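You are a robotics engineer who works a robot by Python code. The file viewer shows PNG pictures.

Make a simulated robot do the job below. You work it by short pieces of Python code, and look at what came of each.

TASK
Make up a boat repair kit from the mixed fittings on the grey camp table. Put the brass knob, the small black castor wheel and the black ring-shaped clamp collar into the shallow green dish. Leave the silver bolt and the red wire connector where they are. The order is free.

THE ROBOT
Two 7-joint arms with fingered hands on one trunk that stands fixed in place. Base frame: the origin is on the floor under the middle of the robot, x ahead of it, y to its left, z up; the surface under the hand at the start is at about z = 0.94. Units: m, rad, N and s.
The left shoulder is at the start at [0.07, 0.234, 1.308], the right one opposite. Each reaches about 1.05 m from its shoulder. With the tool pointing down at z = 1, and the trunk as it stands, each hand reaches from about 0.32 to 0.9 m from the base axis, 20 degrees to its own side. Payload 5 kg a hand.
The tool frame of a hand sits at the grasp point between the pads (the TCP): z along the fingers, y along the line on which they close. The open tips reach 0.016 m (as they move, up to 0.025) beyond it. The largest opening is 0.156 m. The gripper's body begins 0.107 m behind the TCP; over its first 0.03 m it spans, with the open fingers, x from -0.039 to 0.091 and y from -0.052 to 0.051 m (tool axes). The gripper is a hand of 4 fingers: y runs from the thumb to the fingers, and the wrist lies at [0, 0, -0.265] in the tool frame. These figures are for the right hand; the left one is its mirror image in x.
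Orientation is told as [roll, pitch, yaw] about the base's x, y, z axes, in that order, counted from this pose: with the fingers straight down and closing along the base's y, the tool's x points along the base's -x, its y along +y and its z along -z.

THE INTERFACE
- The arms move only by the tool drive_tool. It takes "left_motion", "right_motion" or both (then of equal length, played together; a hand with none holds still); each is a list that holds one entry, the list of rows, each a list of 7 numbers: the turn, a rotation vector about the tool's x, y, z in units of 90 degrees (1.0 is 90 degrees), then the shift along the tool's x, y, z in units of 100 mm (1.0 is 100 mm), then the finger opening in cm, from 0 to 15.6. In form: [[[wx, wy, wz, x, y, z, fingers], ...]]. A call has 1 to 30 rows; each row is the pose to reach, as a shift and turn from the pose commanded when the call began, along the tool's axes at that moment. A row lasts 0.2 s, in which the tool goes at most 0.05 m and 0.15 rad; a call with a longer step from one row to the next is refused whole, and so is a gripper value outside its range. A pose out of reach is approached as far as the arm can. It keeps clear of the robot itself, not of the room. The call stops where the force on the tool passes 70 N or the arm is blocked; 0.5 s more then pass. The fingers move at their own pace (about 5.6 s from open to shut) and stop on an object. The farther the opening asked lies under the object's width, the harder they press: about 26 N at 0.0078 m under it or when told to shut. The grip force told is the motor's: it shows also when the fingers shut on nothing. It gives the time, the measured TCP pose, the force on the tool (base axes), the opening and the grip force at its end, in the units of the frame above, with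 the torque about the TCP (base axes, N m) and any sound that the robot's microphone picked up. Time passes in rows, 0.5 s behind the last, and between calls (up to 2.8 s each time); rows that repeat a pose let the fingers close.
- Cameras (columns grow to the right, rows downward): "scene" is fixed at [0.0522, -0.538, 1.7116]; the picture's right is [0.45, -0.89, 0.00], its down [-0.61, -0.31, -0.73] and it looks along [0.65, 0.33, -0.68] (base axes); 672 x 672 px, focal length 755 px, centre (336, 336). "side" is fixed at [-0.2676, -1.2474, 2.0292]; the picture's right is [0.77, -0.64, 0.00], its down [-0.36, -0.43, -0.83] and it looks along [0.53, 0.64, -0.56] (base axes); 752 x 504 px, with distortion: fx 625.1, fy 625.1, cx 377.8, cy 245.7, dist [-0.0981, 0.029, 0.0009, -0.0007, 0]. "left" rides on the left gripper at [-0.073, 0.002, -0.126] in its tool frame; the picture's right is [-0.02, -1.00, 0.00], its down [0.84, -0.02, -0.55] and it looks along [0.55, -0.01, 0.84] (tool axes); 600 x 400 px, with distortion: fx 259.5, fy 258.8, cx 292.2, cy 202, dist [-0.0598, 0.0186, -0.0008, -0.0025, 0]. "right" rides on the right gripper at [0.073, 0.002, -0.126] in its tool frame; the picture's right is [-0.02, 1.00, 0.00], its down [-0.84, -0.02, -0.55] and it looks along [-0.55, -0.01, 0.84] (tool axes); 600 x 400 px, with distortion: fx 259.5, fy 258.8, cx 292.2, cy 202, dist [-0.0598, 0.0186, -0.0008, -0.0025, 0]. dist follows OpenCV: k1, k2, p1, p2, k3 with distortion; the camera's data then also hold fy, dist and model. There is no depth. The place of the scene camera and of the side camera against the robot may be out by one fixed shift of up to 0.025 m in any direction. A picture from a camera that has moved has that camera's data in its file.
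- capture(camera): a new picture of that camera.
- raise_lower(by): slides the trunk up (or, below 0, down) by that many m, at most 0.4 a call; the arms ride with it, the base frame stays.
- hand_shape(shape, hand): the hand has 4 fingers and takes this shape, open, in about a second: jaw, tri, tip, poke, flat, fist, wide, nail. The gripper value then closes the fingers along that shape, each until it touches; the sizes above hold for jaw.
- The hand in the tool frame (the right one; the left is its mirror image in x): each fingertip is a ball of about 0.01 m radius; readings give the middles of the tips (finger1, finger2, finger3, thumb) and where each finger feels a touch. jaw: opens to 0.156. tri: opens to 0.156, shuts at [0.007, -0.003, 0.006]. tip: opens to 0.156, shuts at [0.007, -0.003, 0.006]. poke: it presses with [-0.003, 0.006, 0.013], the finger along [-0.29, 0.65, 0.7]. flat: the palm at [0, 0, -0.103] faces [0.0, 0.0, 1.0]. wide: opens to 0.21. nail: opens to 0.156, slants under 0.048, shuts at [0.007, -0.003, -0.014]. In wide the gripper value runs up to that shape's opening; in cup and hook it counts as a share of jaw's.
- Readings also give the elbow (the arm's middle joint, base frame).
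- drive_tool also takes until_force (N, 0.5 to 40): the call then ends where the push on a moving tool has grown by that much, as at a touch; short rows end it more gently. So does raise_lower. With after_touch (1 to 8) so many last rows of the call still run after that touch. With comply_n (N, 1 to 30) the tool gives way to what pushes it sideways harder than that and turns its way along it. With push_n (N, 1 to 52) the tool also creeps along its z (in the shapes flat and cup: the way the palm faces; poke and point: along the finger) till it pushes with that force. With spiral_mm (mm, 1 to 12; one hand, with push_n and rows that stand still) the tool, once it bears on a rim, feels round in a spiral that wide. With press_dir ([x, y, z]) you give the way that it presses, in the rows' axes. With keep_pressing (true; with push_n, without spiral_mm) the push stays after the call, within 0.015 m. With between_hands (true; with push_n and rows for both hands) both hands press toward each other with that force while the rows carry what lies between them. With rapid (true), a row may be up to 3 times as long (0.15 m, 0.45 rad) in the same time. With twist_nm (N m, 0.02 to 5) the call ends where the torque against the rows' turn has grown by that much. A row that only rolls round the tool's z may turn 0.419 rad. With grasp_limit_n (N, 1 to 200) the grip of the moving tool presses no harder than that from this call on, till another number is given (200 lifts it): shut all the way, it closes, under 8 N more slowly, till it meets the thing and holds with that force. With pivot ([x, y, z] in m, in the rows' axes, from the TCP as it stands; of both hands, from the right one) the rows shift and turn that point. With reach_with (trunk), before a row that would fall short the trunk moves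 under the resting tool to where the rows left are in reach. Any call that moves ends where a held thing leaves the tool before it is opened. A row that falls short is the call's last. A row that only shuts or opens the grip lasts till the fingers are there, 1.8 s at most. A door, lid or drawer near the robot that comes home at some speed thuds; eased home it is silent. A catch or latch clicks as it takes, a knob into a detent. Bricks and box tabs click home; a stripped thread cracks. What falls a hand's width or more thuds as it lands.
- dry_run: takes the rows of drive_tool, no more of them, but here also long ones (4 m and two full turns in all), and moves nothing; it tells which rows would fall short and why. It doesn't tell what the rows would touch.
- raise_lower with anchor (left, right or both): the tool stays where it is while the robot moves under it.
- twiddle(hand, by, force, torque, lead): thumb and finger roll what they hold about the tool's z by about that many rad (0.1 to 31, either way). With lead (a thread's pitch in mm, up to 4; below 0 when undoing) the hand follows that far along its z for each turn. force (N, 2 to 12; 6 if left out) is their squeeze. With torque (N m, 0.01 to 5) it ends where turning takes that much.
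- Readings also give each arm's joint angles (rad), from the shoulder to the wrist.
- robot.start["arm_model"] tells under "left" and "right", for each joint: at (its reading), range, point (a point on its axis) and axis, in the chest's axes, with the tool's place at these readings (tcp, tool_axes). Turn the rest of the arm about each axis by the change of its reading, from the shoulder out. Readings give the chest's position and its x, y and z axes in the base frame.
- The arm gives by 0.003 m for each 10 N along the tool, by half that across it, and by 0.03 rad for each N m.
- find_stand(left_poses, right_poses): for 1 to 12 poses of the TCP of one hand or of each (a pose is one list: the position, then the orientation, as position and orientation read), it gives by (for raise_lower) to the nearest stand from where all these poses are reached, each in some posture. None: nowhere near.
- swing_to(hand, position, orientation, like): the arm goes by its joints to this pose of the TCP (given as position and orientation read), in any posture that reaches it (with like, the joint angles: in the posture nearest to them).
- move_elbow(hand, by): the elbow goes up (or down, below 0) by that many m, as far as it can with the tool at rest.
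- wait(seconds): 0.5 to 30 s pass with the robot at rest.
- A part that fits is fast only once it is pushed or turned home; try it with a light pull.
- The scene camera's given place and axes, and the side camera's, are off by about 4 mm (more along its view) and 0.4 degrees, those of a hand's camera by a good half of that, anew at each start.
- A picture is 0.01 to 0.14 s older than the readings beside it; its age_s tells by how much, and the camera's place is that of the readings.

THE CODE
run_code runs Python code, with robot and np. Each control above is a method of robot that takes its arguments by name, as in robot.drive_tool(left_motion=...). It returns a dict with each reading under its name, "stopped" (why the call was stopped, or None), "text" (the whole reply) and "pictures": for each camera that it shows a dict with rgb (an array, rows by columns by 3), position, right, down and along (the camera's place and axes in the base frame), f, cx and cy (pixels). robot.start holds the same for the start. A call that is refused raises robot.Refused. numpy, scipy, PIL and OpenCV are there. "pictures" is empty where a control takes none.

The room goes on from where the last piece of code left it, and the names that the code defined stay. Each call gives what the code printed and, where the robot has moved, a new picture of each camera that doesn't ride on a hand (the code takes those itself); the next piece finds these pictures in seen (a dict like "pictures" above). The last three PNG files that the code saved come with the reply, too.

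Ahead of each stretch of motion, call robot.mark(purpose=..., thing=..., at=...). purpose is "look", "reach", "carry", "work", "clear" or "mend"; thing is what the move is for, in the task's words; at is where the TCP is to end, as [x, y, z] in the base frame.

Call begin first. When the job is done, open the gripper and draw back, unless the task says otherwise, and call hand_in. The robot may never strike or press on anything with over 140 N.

Request:
begin()

```text
The code runs in /workdir/runs/start0.
time: 0.0
left_position: [0.5355, 0.0306, 1.2823]
left_orientation: [0.002, -0.002, 0.0]
left_ft_force: [0.0, 0.9, 1.2]
left_ft_torque: [0.01, 0.02, 0.02]
left_width: 0.1558
left_finger_force: 0.0
left_shape: jaw
left_fingertips: [[-0.0223, 0.0878, 0.0062], [0.0217, 0.0885, 0.0058], [0.0216, -0.088, 0.0064], [-0.0229, -0.0881, 0.0059]]
left_joint angles: [1.698, 0.555, -1.192, 1.587, -1.443, 2.005, -0.49]
left_elbow: [0.3805, 0.396, 1.3589]
right_position: [0.4919, -0.5553, 1.2625]
right_orientation: [0.001, 0.002, 0.001]
right_ft_force: [-0.2, 0.4, -0.2]
right_ft_torque: [0.01, 0.02, -0.01]
right_width: 0.1561
right_finger_force: 0.1
right_shape: jaw
right_fingertips: [[0.0215, 0.0876, 0.0061], [-0.0217, 0.0872, 0.0061], [-0.0223, -0.0876, 0.0058], [0.0215, -0.0869, 0.0059]]
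right_joint angles: [0.237, 2.012, -0.122, 1.548, -1.147, 1.702, 1.496]
right_elbow: [0.0666, -0.5557, 1.4576]
trunk travel left (down, up): [-0.694, 0.246]
chest position: [0.0064, -0.0087, 1.3119]
chest axes: [[1.0, 0.0, -0.0042], [0.0, 1.0, 0.0066], [0.0042, -0.0066, 1.0]]
at 0 s; pictures: scene, side
```

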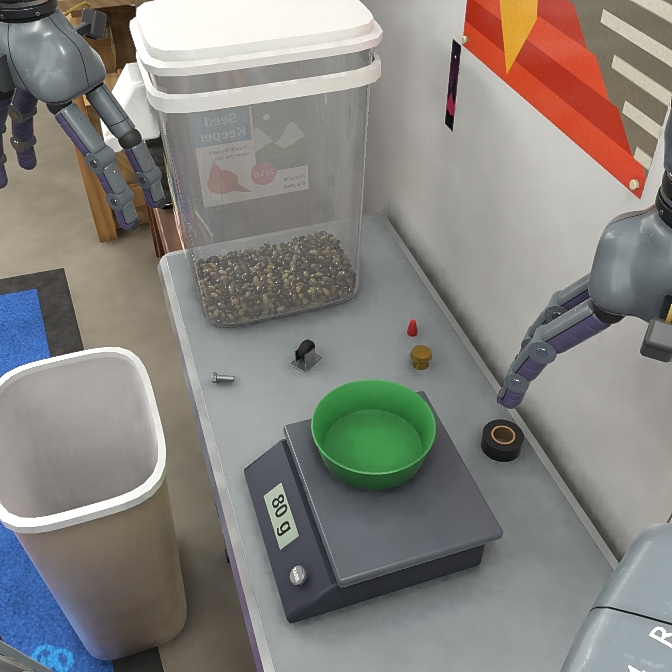

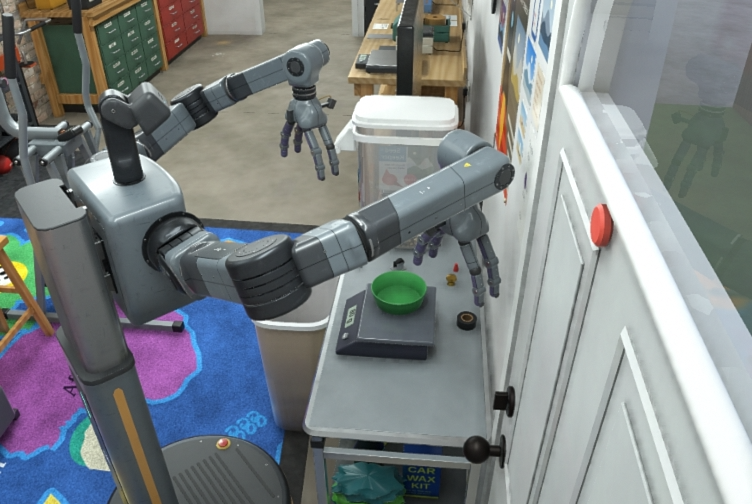

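```python
from PIL import Image
import cv2
print(robot.start.keys())
P={}
for c in ['scene','side','left','right']:
    r=robot.capture(camera=c)
    p=r['pictures'][c]; P[c]=p
    print(c,{k:v for k,v in p.items() if k!='rgb'})
Image.fromarray(P['scene']['rgb']).crop((190,290,550,500)).resize((1440,840),Image.LANCZOS).save('a.png')
Image.fromarray(P['right']['rgb']).resize((1200,800),Image.LANCZOS).save('b.png')
Image.fromarray(P['left']['rgb']).resize((1200,800),Image.LANCZOS).save('c.png')
print(robot.start['arm_model'])
```

```text
dict_keys(['stopped', 'text', 'time', 'left_position', 'left_orientation', 'left_ft_force', 'left_ft_torque', 'left_width', 'left_finger_force', 'left_shape', 'left_fingertips', 'left_joint angles', 'left_elbow', 'right_position', 'right_orientation', 'right_ft_force', 'right_ft_torque', 'right_width', 'right_finger_force', 'right_shape', 'right_fingertips', 'right_joint angles', 'right_elbow', 'trunk travel left (down, up)', 'chest position', 'chest axes', 'pictures', 'arm_model'])
scene {'position': array([ 0.0522, -0.538 ,  1.7116]), 'right': array([ 0.4519, -0.8921,  0.    ]), 'down': array([-0.6066, -0.3072, -0.7333]), 'along': array([ 0.6542,  0.3313, -0.6799]), 'f': 755.0, 'cx': 336.0, 'cy': 336.0, 'age_s': 0.095}
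side {'position': array([-0.2676, -1.2474,  2.0292]), 'right': array([ 0.7684, -0.64  ,  0.    ]), 'down': array([-0.3558, -0.4271, -0.8313]), 'along': array([ 0.532 ,  0.6387, -0.5558]), 'f': 625.1, 'cx': 377.8, 'cy': 245.7, 'fy': 625.1, 'dist': array([-0.0981,  0.029 ,  0.0009, -0.0007,  0.    ]), 'model': 'radial', 'age_s': 0.08}
left {'position': array([0.6082, 0.0318, 1.4081]), 'right': array([ 0.0248, -0.9997, -0.0011]), 'down': array([-0.8378, -0.0214,  0.5455]), 'along': array([-0.5453, -0.0126, -0.8381]), 'f': 259.5, 'cx': 292.2, 'cy': 202.0, 'fy': 258.8, 'dist': array([-0.0598,  0.0186, -0.0008, -0.0025,  0.    ]), 'model': 'radial', 'age_s': 0.091}
right {'position': array([ 0.42  , -0.5529,  1.3891]), 'right': array([0.0236, 0.9997, 0.0016]), 'down': array([ 0.8384, -0.0207,  0.5446]), 'along': array([ 0.5444, -0.0115, -0.8388]), 'f': 259.5, 'cx': 292.2, 'cy': 202.0, 'fy': 258.8, 'dist': array([-0.0598,  0.0186, -0.0008, -0.0025,  0.    ]), 'model': 'radial', 'age_s': 0.075}
{'left': {'at': [1.6989, 0.55449, -1.19241, 1.58563, -1.44409, 2.00591, -0.48991], 'range': [[-1.15192, 2.96706], [-0.40143, 2.56563], [-2.56563, 2.56563], [0.03491, 2.51327], [-2.86234, 2.86234], [-2.00713, 2.00713], [-3.00197, 3.00197]], 'point': [[0.0646, 0.1656, -0.0054], [0.0646, 0.2422, -0.0059], [0.1534, 0.2978, 0.0056], [0.3751, 0.4016, 0.0466], [0.4602, 0.311, 0.1091], [0.5221, 0.0507, 0.2338], [0.5225, 0.05, 0.1788]], 'axis': [[0.0, -1.0, 0.0066], [-0.1318, 0.0066, 0.9912], [-0.8428, -0.5272, -0.1086], [0.3153, -0.32, -0.8934], [-0.4237, 0.7949, -0.4343], [0.8822, 0.4708, 0.0012], [-0.0077, 0.0118, 0.9999]], 'slides': [False, False, False, False, False, False, False], 'tcp': [0.5241, 0.0475, -0.0308], 'tool_axes': [[-1.0, -0.0003, -0.0077], [-0.0002, 0.9999, -0.0118], [0.0077, -0.0118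, -0.9999]]}, 'right': {'at': [0.23684, 2.01271, -0.12287, 1.54758, -1.14668, 1.70239, 1.4954], 'range': [[-1.15192, 2.96706], [-0.40143, 2.56563], [-2.56563, 2.56563], [0.03491, 2.51327], [-2.86234, 2.86234], [-2.00713, 2.00713], [-3.00197, 3.00197]], 'point': [[0.0646, -0.1484, -0.0033], [0.0646, -0.225, -0.0028], [0.0538, -0.32, 0.0416], [0.0612, -0.5433, 0.1495], [0.1906, -0.5827, 0.1821], [0.4795, -0.5358, 0.2213], [0.4799, -0.5365, 0.1663]], 'axis': [[0.0, -1.0, 0.0066], [-0.9711, -0.0016, -0.2386], [-0.1021, -0.9012, 0.4212], [-0.0951, 0.4303, 0.8976], [0.9876, -0.0724, 0.1394], [0.0748, 0.9971, -0.0117], [0.0074, -0.0123, -0.9999]], 'slides': [False, False, False, False, False, False, False], 'tcp': [0.4815, -0.5391, -0.0433], 'tool_axes': [[-1.0, -0.0005, -0.0074], [-0.0004, 0.9999, -0.0123], [0.0074, -0.0123, -0.9999]]}}
at 0 s; pictures: a.png, b.png, c.png
```

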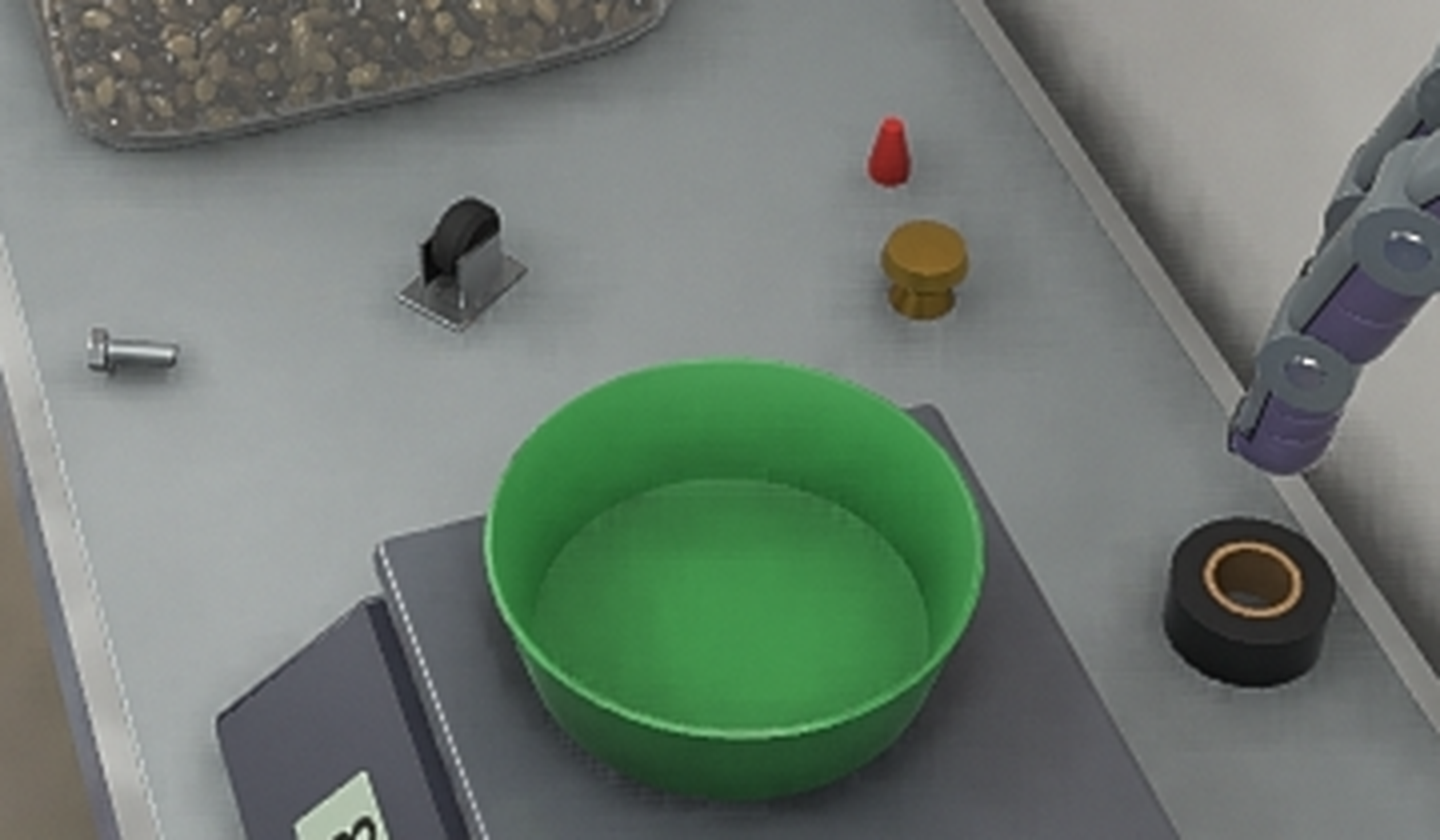

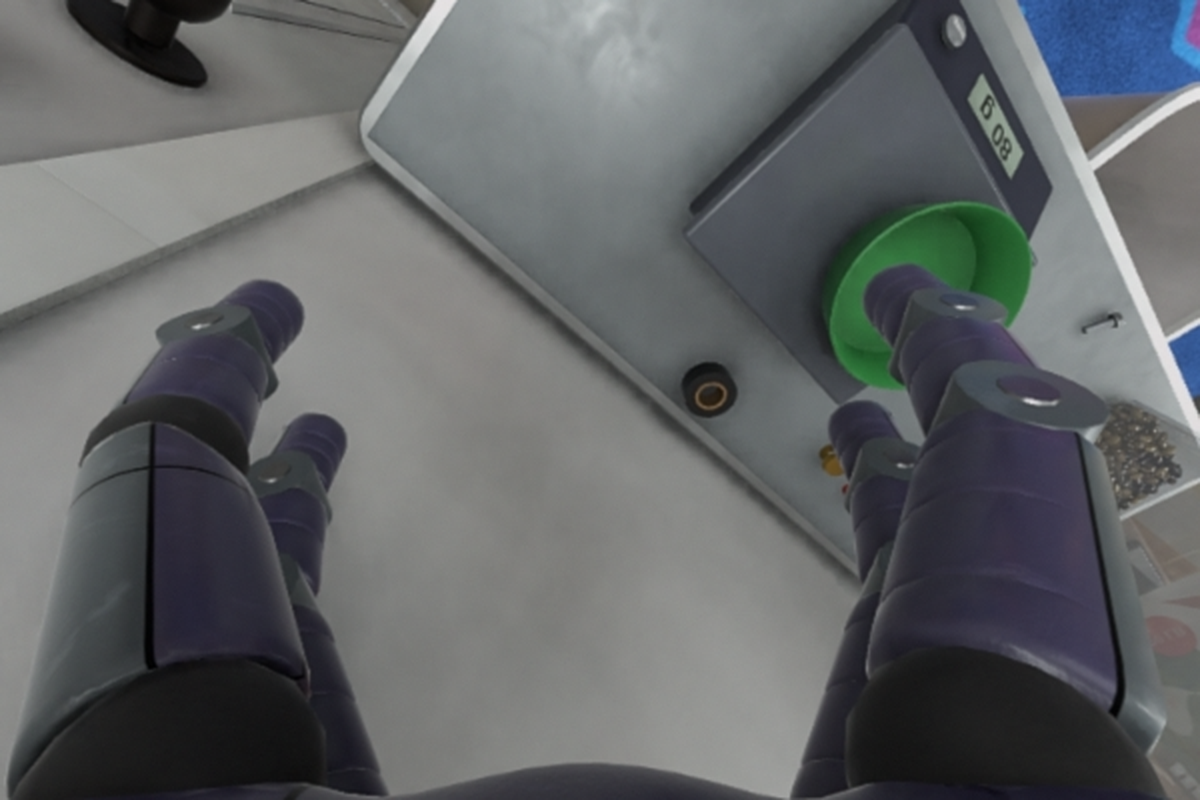

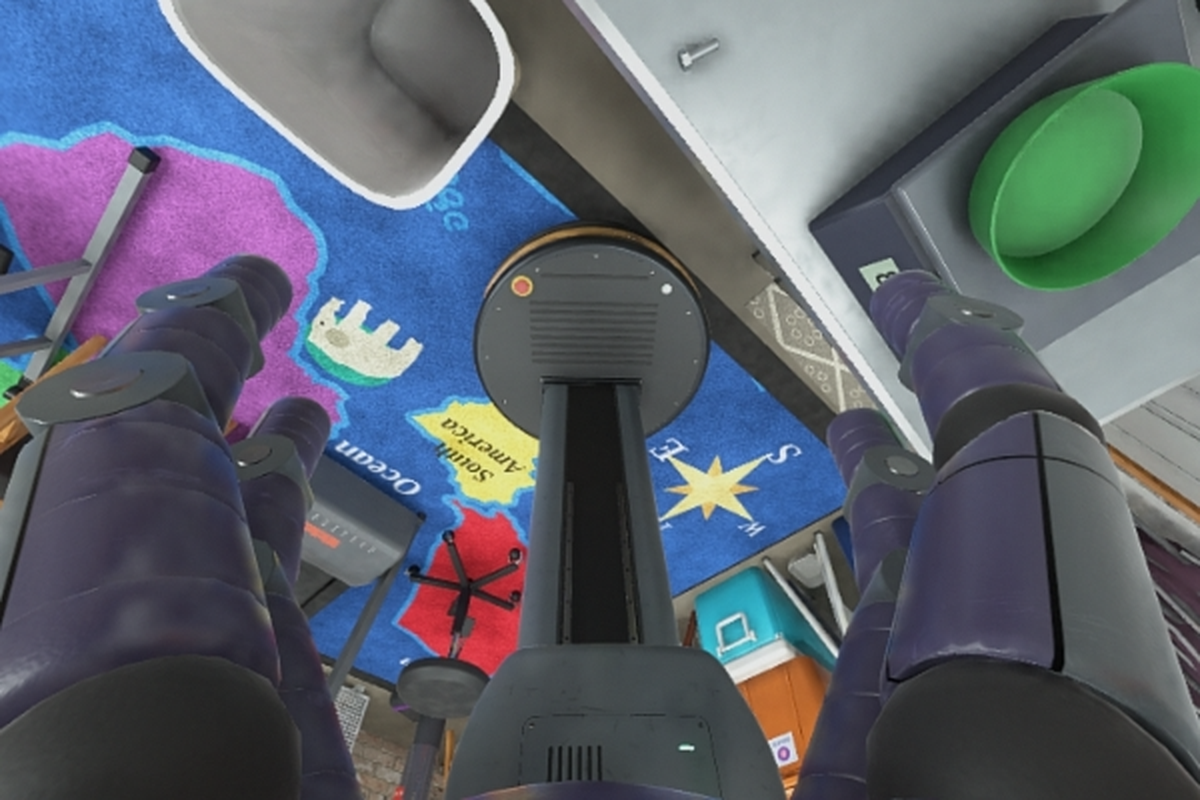

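```python
def ray(p,u,v):
    if 'dist' in p:
        K=np.array([[p['f'],0,p['cx']],[0,p['fy'],p['cy']],[0,0,1]])
        x,y=cv2.undistortPointsIter(np.array([[[u,v]]],float),K,np.array(p['dist']),None,None,(3,100,1e-9))[0,0]
    else:
        x,y=(u-p['cx'])/p['f'],(v-p['cy'])/p['f']
    d=x*np.array(p['right'])+y*np.array(p['down'])+np.array(p['along'])
    return np.array(p['position']),d/np.linalg.norm(d)
def onz(p,u,v,z):
    o,d=ray(p,u,v); return o+d*(z-o[2])/d[2]
def proj(p,X):
    X=np.atleast_2d(X)-p['position']
    c=np.stack([X@p['right'],X@p['down'],X@p['along']],1)
    K=np.array([[p['f'],0,p['cx']],[0,p.get('fy',p['f']),p['cy']],[0,0,1]])
    return cv2.projectPoints(c,np.zeros(3),np.zeros(3),K,np.array(p.get('dist',np.zeros(5))))[0][:,0]
def tri(obs):
    A=np.zeros((3,3));b=np.zeros(3);R=[]
    for p,u,v in obs:
        o,d=ray(p,u,v);M=np.eye(3)-np.outer(d,d);A+=M;b+=M@o;R.append((M,o))
    X=np.linalg.solve(A,b)
    return X.round(4),[round(float(np.linalg.norm(M@(X-o))),4) for M,o in R]
def crop(p,box,s,name):
    im=Image.fromarray(p['rgb']).crop(box); im=im.resize((im.width*s,im.height*s),Image.BICUBIC); im.save(name)
S,D,L,R=P['scene'],P['side'],P['left'],P['right']
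print('bolt head',tri([(S,214.3,377),(L,342.5,29.5),(R,558,160)]))
print('bolt tip',tri([(S,233.5,378.3),(L,358,22),(R,541.5,165)]))
print('ring top',tri([(S,502.7,434.3),(R,355,197.5),(D,466.5,316.5)]))
print('knob',tri([(S,421,353),(R,416,230),(D,452,276)]))
print('button',tri([(S,297.5,574),(R,477.5,15.5)]))
print('scale corner',tri([(S,502,536),(R,342,116)]))
print('scale corner2',tri([(S,284.5,426),(L,447,92)]))
print('castor',tri([(S,306.5,343),(D,399,260)]))
crop(D,(320,230,500,370),7,'a.png')
crop(R,(320,150,460,270),8,'b.png')
crop(S,(470,405,540,475),12,'c.png')
```

```text
bolt head (array([ 0.6242, -0.0482,  0.9512]), [0.009, 0.0065, 0.0029])
bolt tip (array([ 0.6358, -0.0715,  0.9475]), [0.0099, 0.0075, 0.0027])
ring top (array([ 0.6801, -0.4492,  0.9917]), [0.0015, 0.0098, 0.0099])
knob (array([ 0.7659, -0.3098,  0.9939]), [0.0028, 0.0128, 0.0141])
button (array([ 0.3974, -0.3177,  0.9984]), [0.0012, 0.0012])
scale corner (array([ 0.5103, -0.4924,  1.0391]), [0.0045, 0.0045])
scale corner2 (array([ 0.5527, -0.2064,  1.0045]), [0.0079, 0.0079])
castor (array([ 0.7159, -0.1578,  0.9952]), [0.0041, 0.0041])
at 0 s; pictures: a.png, b.png, c.png
```

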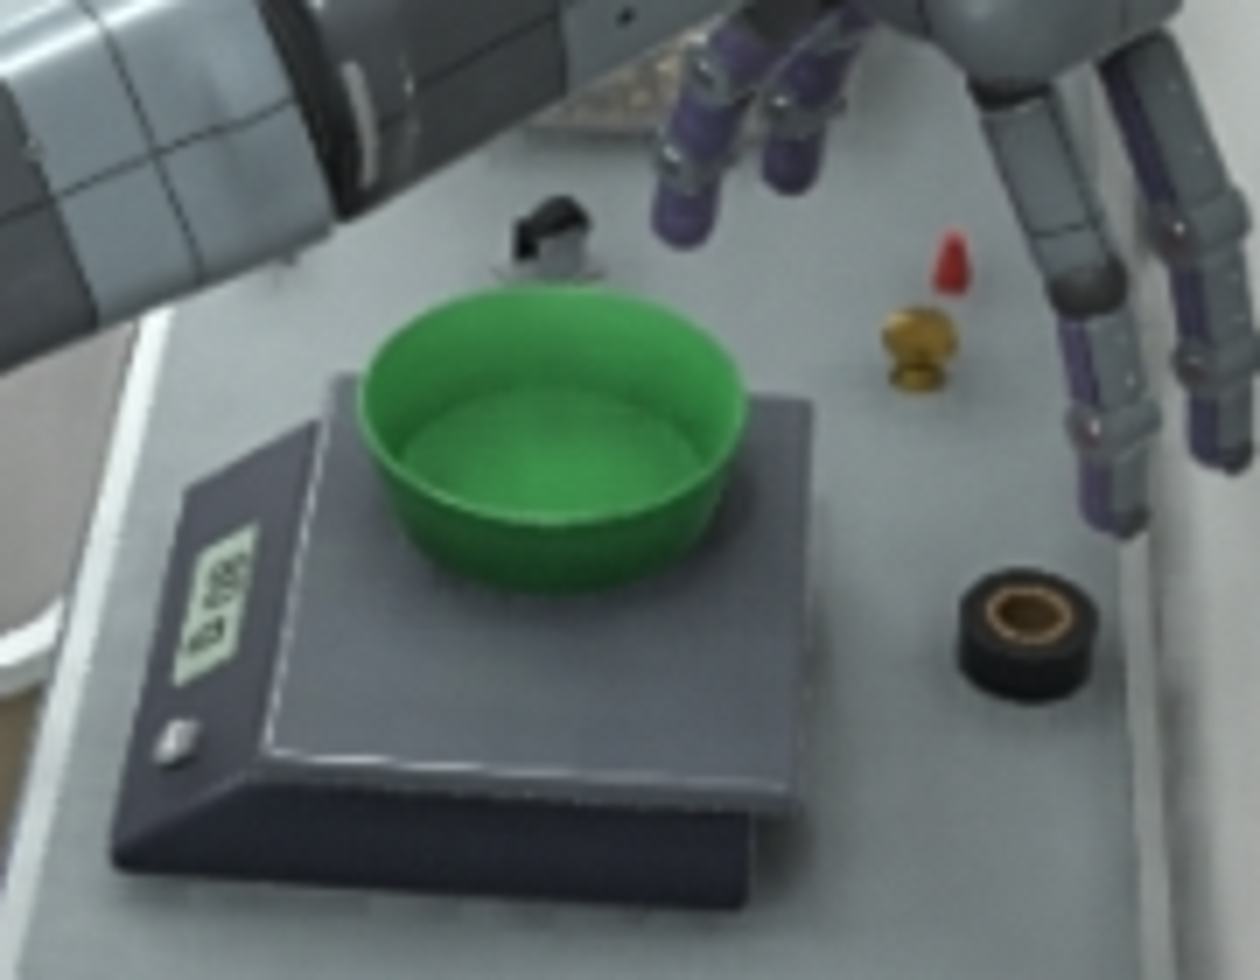

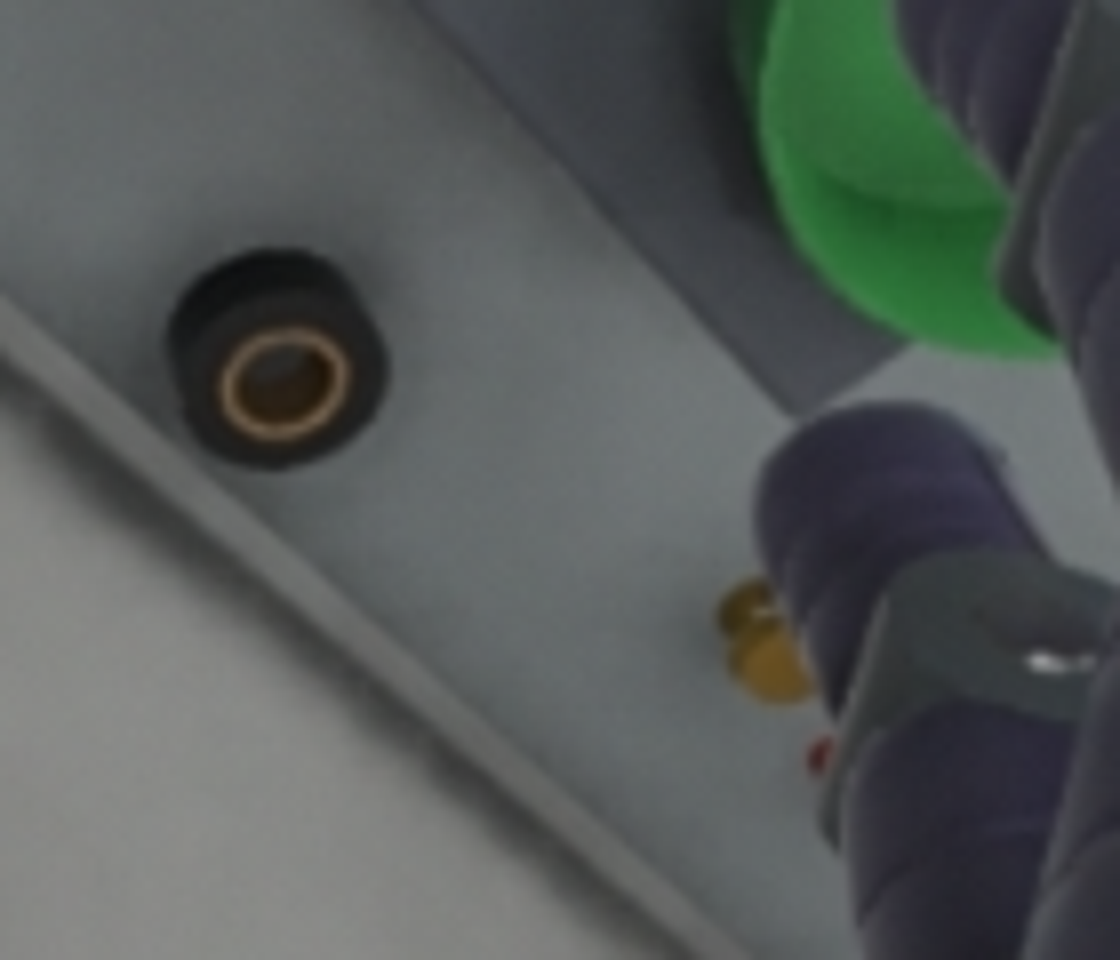

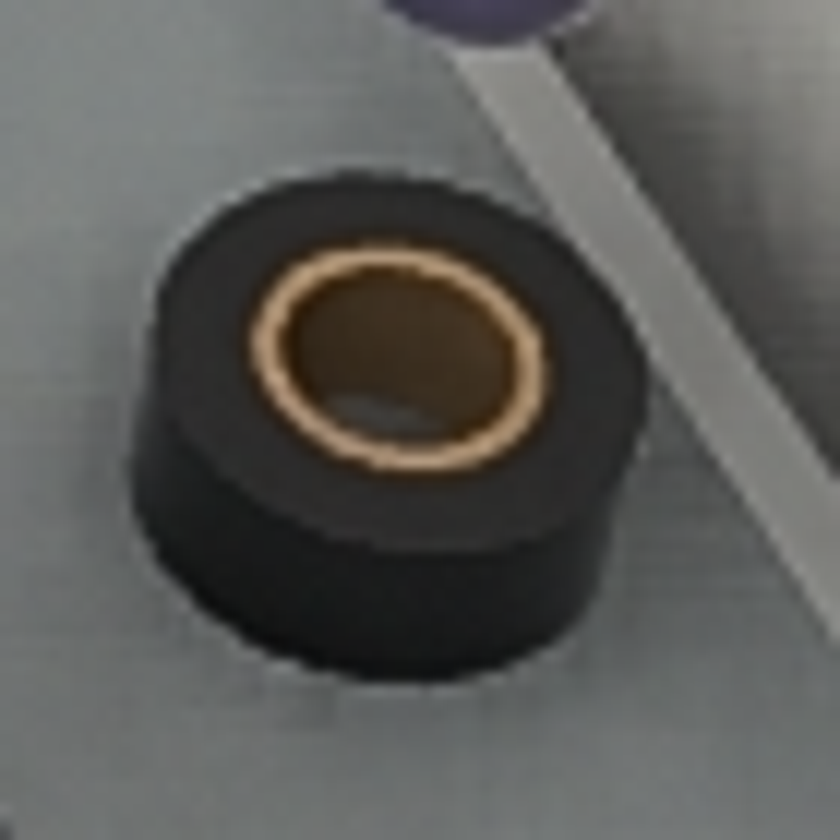

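```python
from scipy.spatial.transform import Rotation as Rot
from PIL import ImageDraw
R0=np.diag([-1.,1,-1])
def Rm(o): return Rot.from_euler('xyz',o).as_matrix()@R0
st=robot.start
tips={h:np.array(st[h+'_position'])+np.array(st[h+'_fingertips'])@Rm(st[h+'_orientation']).T for h in ['left','right']}
print(tips)
def ov(p,box,s,pts=None,rad=0.0,grid=10):
    im=Image.fromarray(p['rgb']).crop(box); im=im.resize((im.width*s,im.height*s),Image.BICUBIC)
    d=ImageDraw.Draw(im)
    if grid:
        for u in range((box[0]//grid+1)*grid,box[2],grid):
            x=(u+.5-box[0])*s; d.line([x,0,x,8],fill='yellow'); d.text((x+2,8),str(u),fill='yellow')
        for v in range((box[1]//grid+1)*grid,box[3],grid):
            y=(v+.5-box[1])*s; d.line([0,y,8,y],fill='yellow'); d.text((10,y-5),str(v),fill='yellow')
    if pts is not None:
        pts=np.atleast_2d(pts)
        for X,(u,v) in zip(pts,proj(p,pts)):
            x=(u+.5-box[0])*s;y=(v+.5-box[1])*s
            r=max(1,rad*p['f']/((X-p['position'])@p['along'])*s)
            d.ellipse([x-r,y-r,x+r,y+r],outline='red')
    return im
allt=np.vstack([tips['left'],tips['right']])
print(proj(S,allt),proj(D,allt))
def cat(ims,name):
    W=sum(i.width for i in ims);H=max(i.height for i in ims);o=Image.new('RGB',(W,H));x=0
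    for i in ims:o.paste(i,(x,0));x+=i.width
    o.save(name)
cat([ov(S,(0,130,190,260),5,allt,.01),ov(S,(470,330,570,440),6,allt,.01)],'a.png')
cat([ov(D,(270,130,350,200),8,allt,.01),ov(D,(400,230,520,320),7,allt,.01)],'b.png')
cat([ov(R,(0,0,600,400),2,tips['right'],.01,50)],'c.png')
```

```text
{'left': array([[ 0.557812  ,  0.11841222,  1.27632022],
       [ 0.51381129,  0.11911142,  1.27663362],
       [ 0.5139132 , -0.05738702,  1.27568083],
       [ 0.55841211, -0.05748802,  1.27626962]]), 'right': array([[ 0.47030042, -0.4677155 ,  1.25653062],
       [ 0.51350071, -0.4680723 ,  1.25644382],
       [ 0.51427576, -0.64287182,  1.25656781],
       [ 0.47047497, -0.64221553,  1.25655611]])}
[[ 16.62785947 166.82148625]
 [-13.62717155 185.15458785]
 [116.66648516 228.31956231]
 [144.05961912 205.94458938]
 [493.22366251 408.84774948]
 [509.84617061 374.62910598]
 [731.69969851 448.01752378]
 [724.15756527 490.13077191]] [[291.44923906 155.33054272]
 [277.8201195  159.64929334]
 [314.76927699 183.15004619]
 [328.87788738 177.76041485]
 [409.99005413 267.84287746]
 [424.98209478 260.41596357]
 [485.95004868 299.27647789]
 [470.49470779 308.21397709]]
at 0 s; pictures: a.png, b.png, c.png
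```

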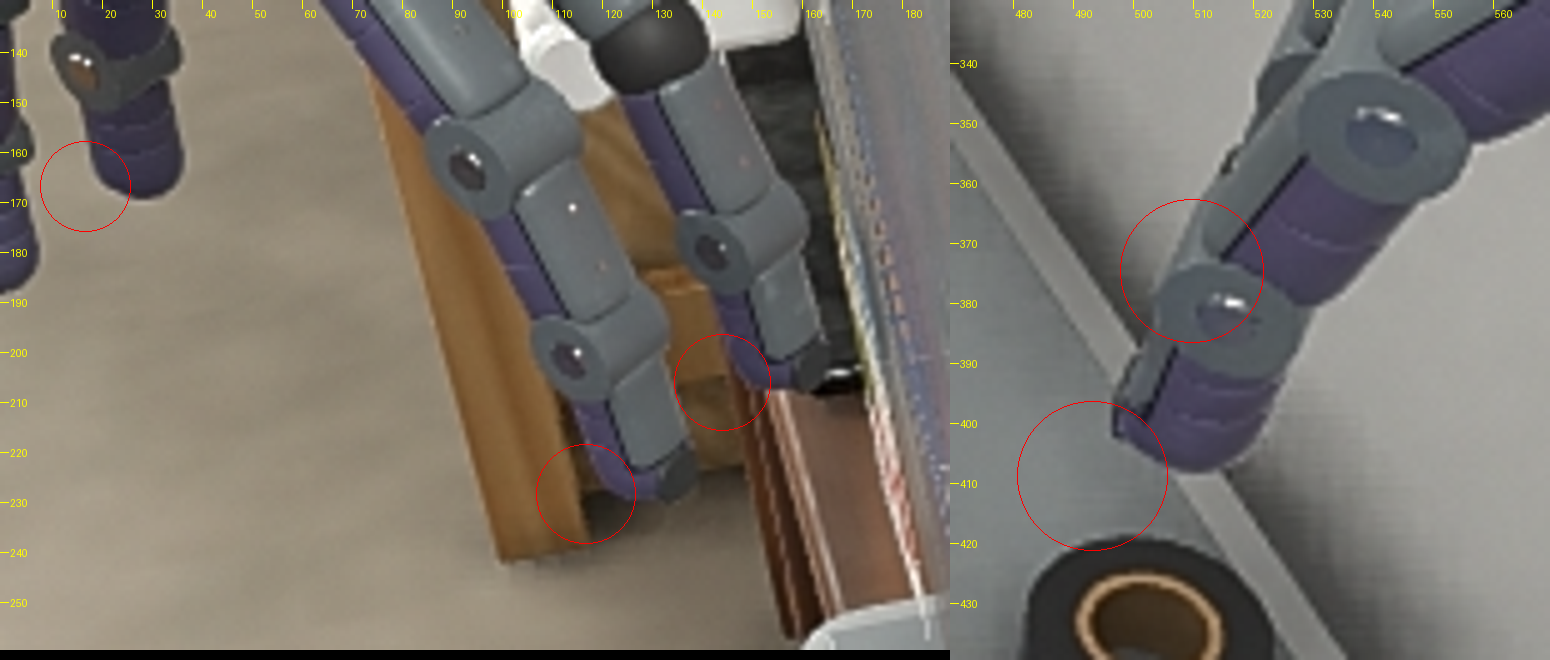

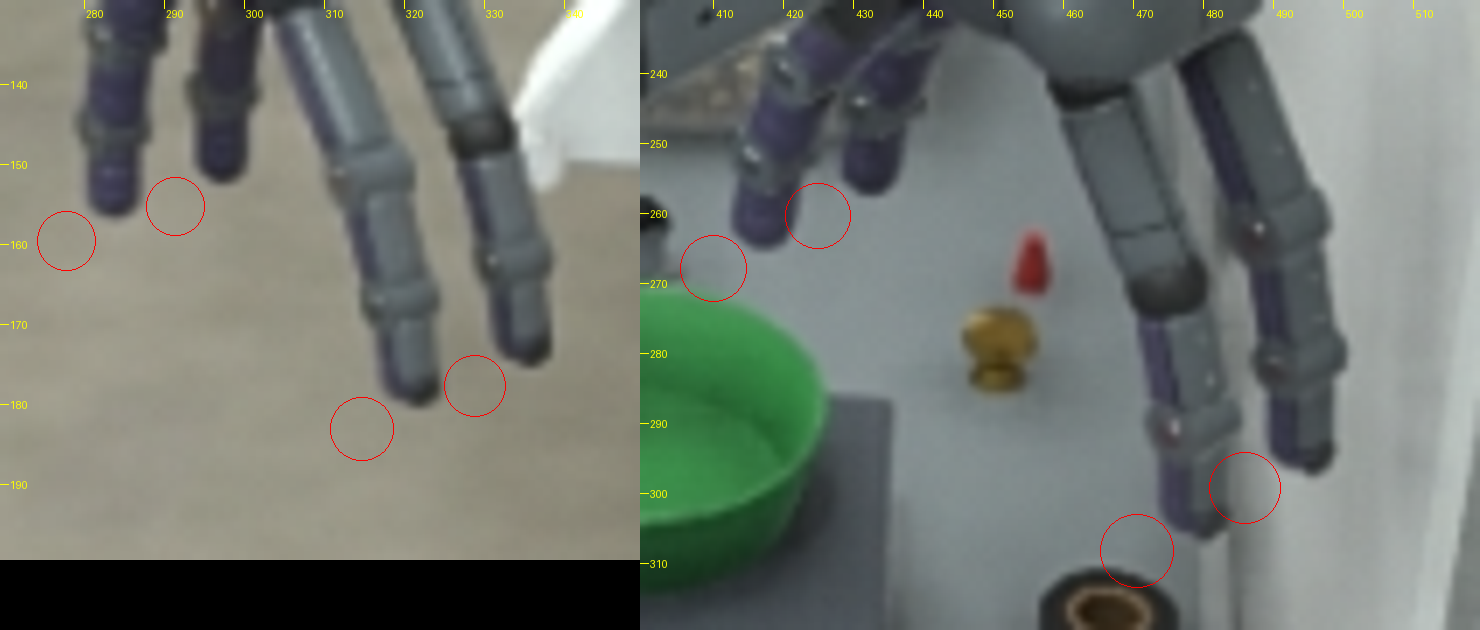

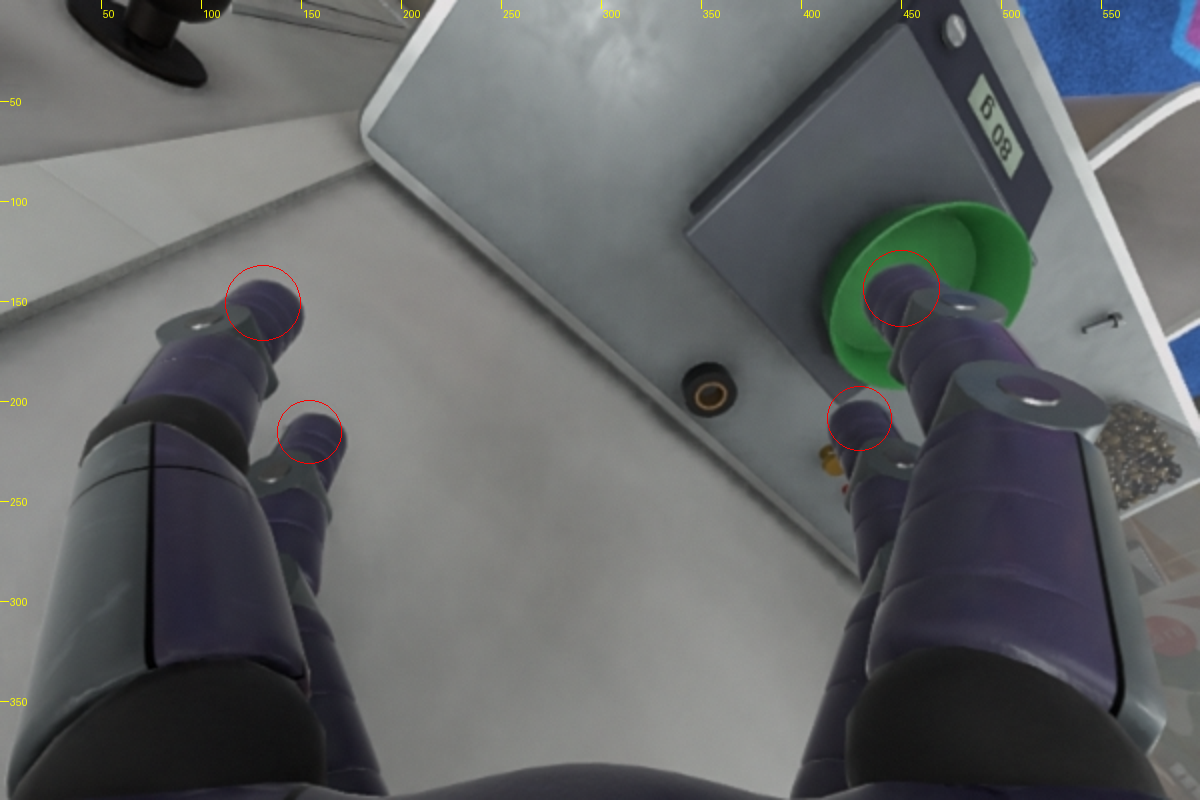

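```python
cat([ov(S,(230,370,520,630),5)],'a.png')
cat([ov(R,(330,0,600,260),5)],'b.png')
cat([ov(L,(320,0,600,170),5)],'c.png')
```

```text
at 0 s; pictures: a.png, b.png, c.png
```

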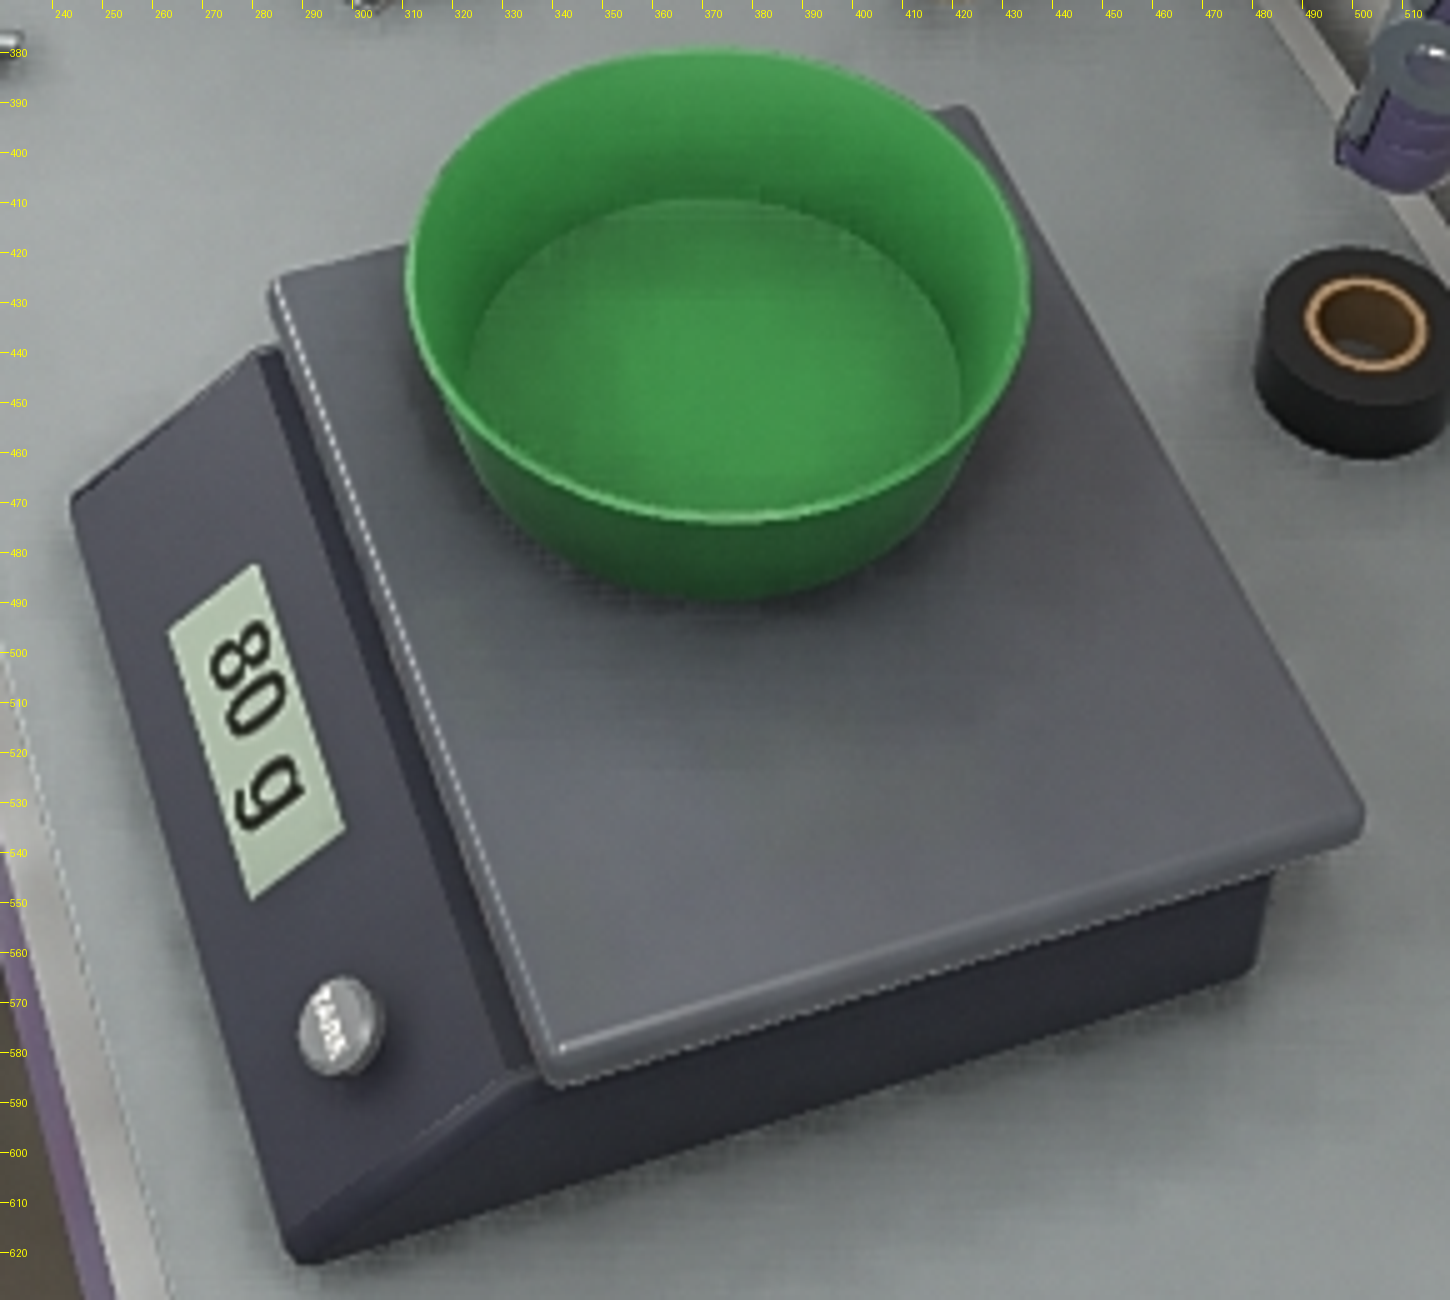

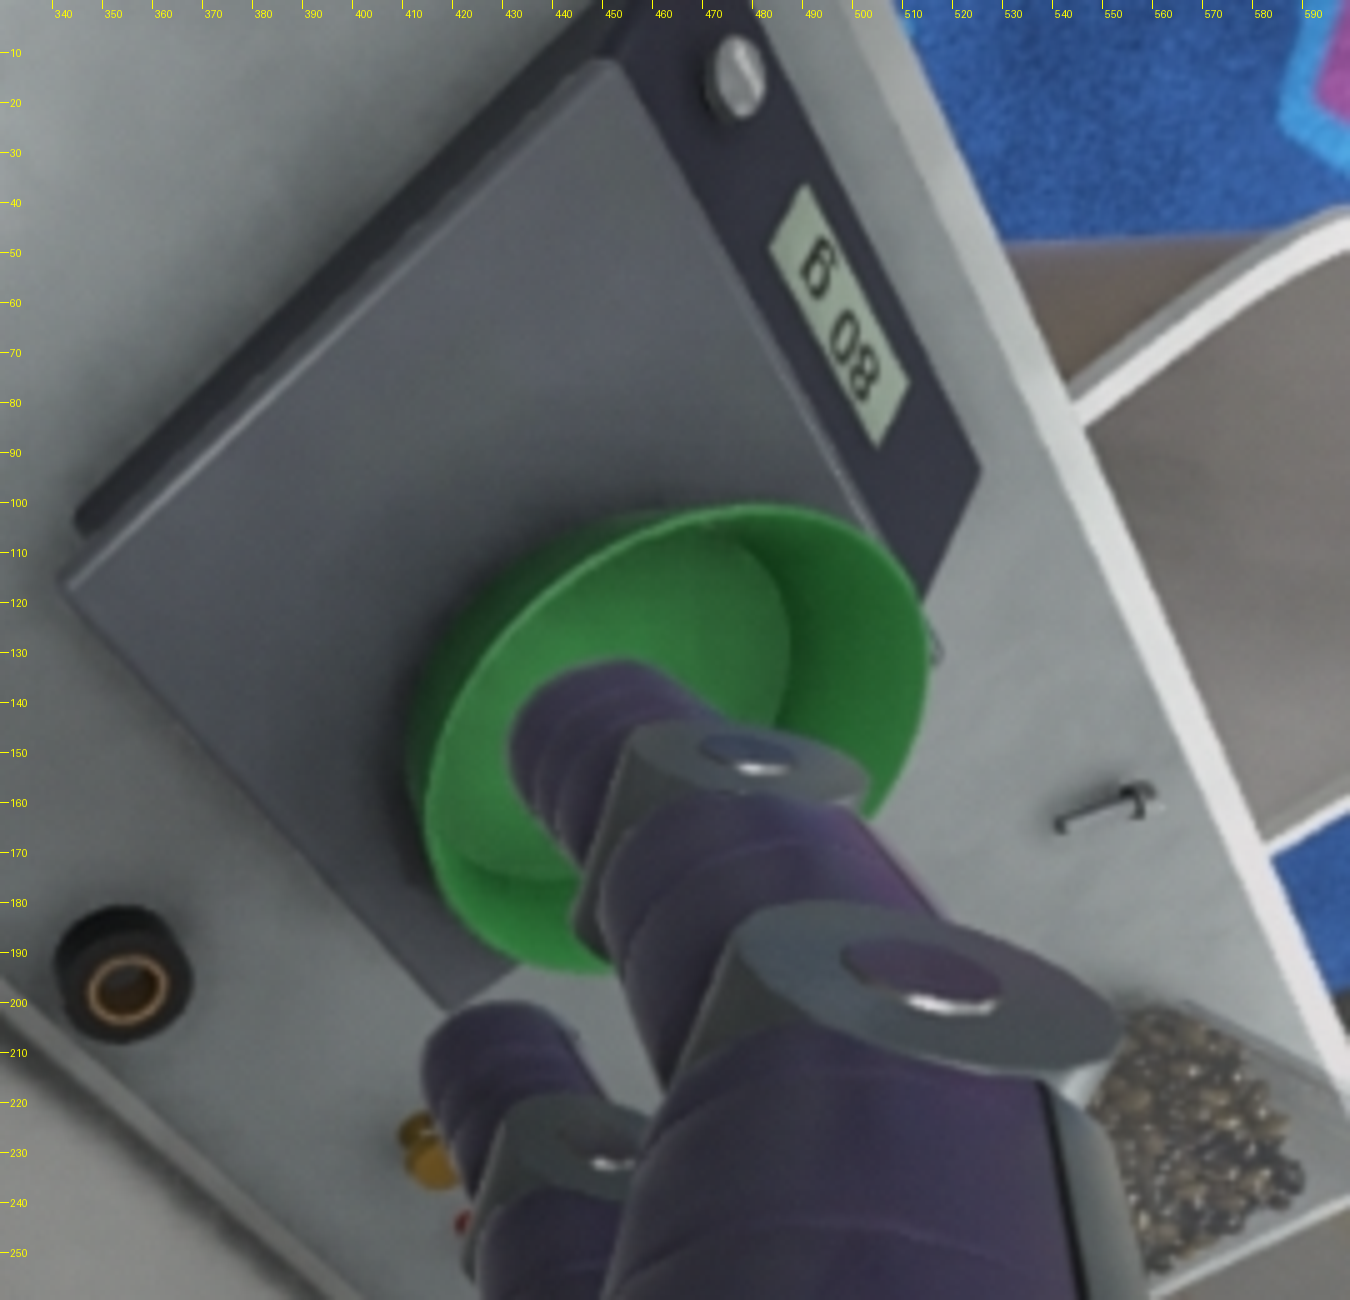

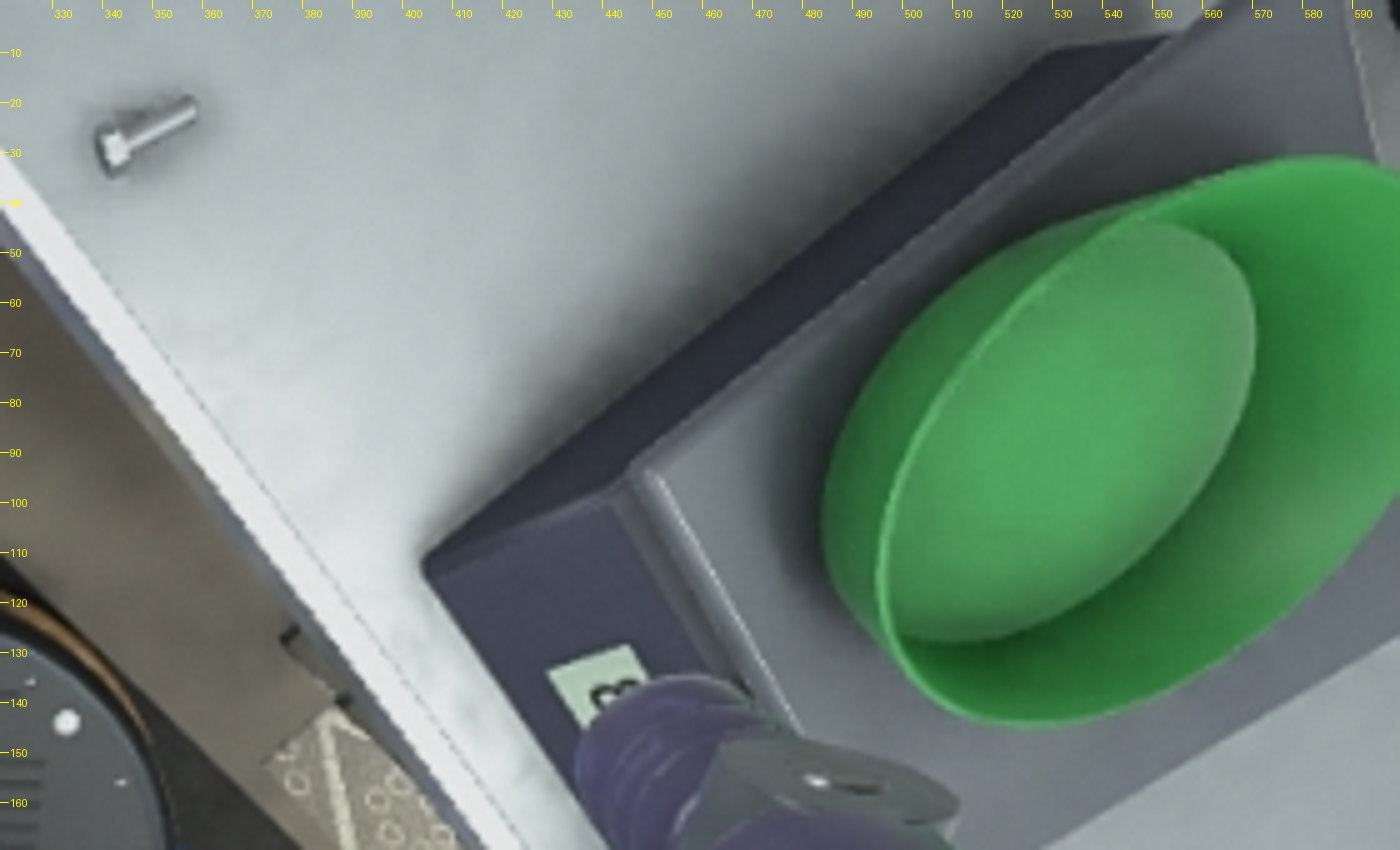

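```python
from scipy.optimize import least_squares
def px(box0,s): return lambda x,y:(x/s+box0[0]-.5,y/s+box0[1]-.5)
s_=px((230,370),5); r_=px((330,0),5); l_=px((320,0),5); d_=px((320,230),7); s4=px((190,290),4)
F={
'lcdA':{'scene':s_(257,562),'right':r_(878,450),'left':l_(629,643),'side':d_(256,524)},
'lcdB':{'scene':s_(166,629),'right':r_(911,382),'left':l_(547,671),'side':d_(203,555)},
'lcdC':{'scene':s_(252,901),'right':r_(806,182),'side':d_(174,688)},
'lcdD':{'scene':s_(347,828),'right':r_(768,246),'side':d_(231,654)},
'ring':{'scene':s_(1366,324),'right':r_(127,990),'side':d_(1029,615)},
'bolthead':{'scene':s4(99,350),'right':r_(1142,803),'left':l_(113,149)},
'bolttip':{'scene':s4(177,354),'right':r_(1059,826),'left':l_(194,110)},
'knob':{'scene':s4(926,249),'side':d_(919,325),'right':r_(438,1169)},
'button':{'scene':s_(335,1027),'right':r_(741,75),'side':d_(173,740)},
'castor':{'scene':s4(467,236),'side':d_(558,228)},
'redtop':{'scene':s4(892,124),'side':d_(955,235)},
}
a_=px((0,130),5); b_=lambda x,y:px((470,330),6)(x-950,y); c_=px((270,130),8); e_=lambda x,y:px((400,230),7)(x-640,y)
vt=allt+[0,0,.0035]
K=[('scene',0,a_(138,154)),('scene',2,a_(642,452)),('scene',3,a_(778,346)),('scene',4,b_(1195,400)),
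('side',0,c_(221,157)),('side',1,c_(114,191)),('side',2,c_(411,378)),('side',3,c_(523,338)),
('side',4,e_(764,219)),('side',5,e_(871,166)),('side',6,e_(1302,440)),('side',7,e_(1194,503))]
cams=['scene','side','left','right']
def adj(p,t,w):
    q=dict(p);M=Rot.from_rotvec(w).as_matrix();q['position']=p['position']+t
    for k in['right','down','along']:q[k]=M@p[k]
    return q
names=list(F)
X0=np.array([tri([(P[c],*uv) for c,uv in F[n].items()])[0] for n in names])
def mk(x):
    return {c:adj(P[c],x[6*i:6*i+3]+(x[24:27] if i<2 else 0),x[6*i+3:6*i+6]) for i,c in enumerate(cams)}
def res(x):
    C=mk(x);X=x[27:].reshape(-1,3);r=[]
    for n,Xi in zip(names,X):
        for c,uv in F[n].items(): r+=list((proj(C[c],Xi)[0]-uv)/.5)
    for c,i,uv in K: r+=list((proj(C[c],vt[i])[0]-uv)/(1.2 if c=='scene' else .7))
    for i in range(4):
        r+=list(x[6*i:6*i+3]/(.004 if i<2 else .002));r+=list(x[6*i+3:6*i+6]/(.005 if i<2 else .004))
    r+=list(x[24:27]/.02)
    return np.array(r)
sol=least_squares(res,np.r_[np.zeros(27),X0.ravel()])
print(sol.cost,sol.x[:24].reshape(4,6).round(4),sol.x[24:27]); C=mk(sol.x); calx=sol.x.copy()
for n,X in zip(names,sol.x[27:].reshape(-1,3)):print(n,X.round(4))
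print(np.abs(sol.fun).round(1))
```

```text
12.062101956685009 [[ 0.0009 -0.0001 -0.0008  0.0076 -0.0011 -0.0001]
 [-0.0013  0.0003  0.0005 -0.003   0.0025  0.0019]
 [ 0.0001 -0.0007 -0.0001 -0.0011 -0.0007 -0.0014]
 [-0.0012  0.0007  0.0011  0.0022  0.      0.0014]] [-0.00992353  0.00669816 -0.00753267]
lcdA [ 0.4871 -0.2296  0.9839]
lcdB [ 0.4711 -0.2134  0.9671]
lcdC [ 0.4183 -0.2668  0.9661]
lcdD [ 0.4339 -0.283   0.984 ]
ring [ 0.6876 -0.4356  0.9651]
bolthead [ 0.6207 -0.0435  0.9513]
bolttip [ 0.6322 -0.0674  0.9483]
knob [ 0.7811 -0.2871  0.9663]
button [ 0.3938 -0.3018  0.9783]
castor [ 0.7176 -0.1371  0.9628]
redtop [ 0.8366 -0.2508  0.9668]
[0.  0.2 0.2 0.6 0.2 0.  0.6 0.5 0.5 0.3 0.1 0.4 0.2 0.1 1.2 0.5 0.1 0.3
 0.4 0.2 0.4 0.1 0.1 0.4 0.6 0.3 0.6 0.3 0.5 0.1 1.  0.2 0.2 0.6 0.1 0.5
 0.5 0.1 0.1 0.4 0.7 0.9 0.4 0.8 0.6 0.5 0.5 0.3 0.9 1.2 1.4 0.4 0.2 0.3
 0.1 0.3 0.9 0.6 0.  0.  0.1 0.1 0.1 0.2 0.2 0.4 0.  0.1 0.4 0.2 0.3 0.6
 0.2 0.6 0.1 0.1 0.5 0.1 0.1 0.1 0.  0.6 0.1 0.1 0.4 0.5 0.3 0.2 0.2 0.4
 0.2 0.  0.2 1.5 0.2 0.  0.3 0.1 0.1 0.6 0.5 0.4 0.  0.4 0.  0.3 0.2 0.3
 0.6 0.4 0.6 0.6 0.  0.4 0.5 0.3 0.4]
at 0 s; pictures: none, as the robot has not moved
```

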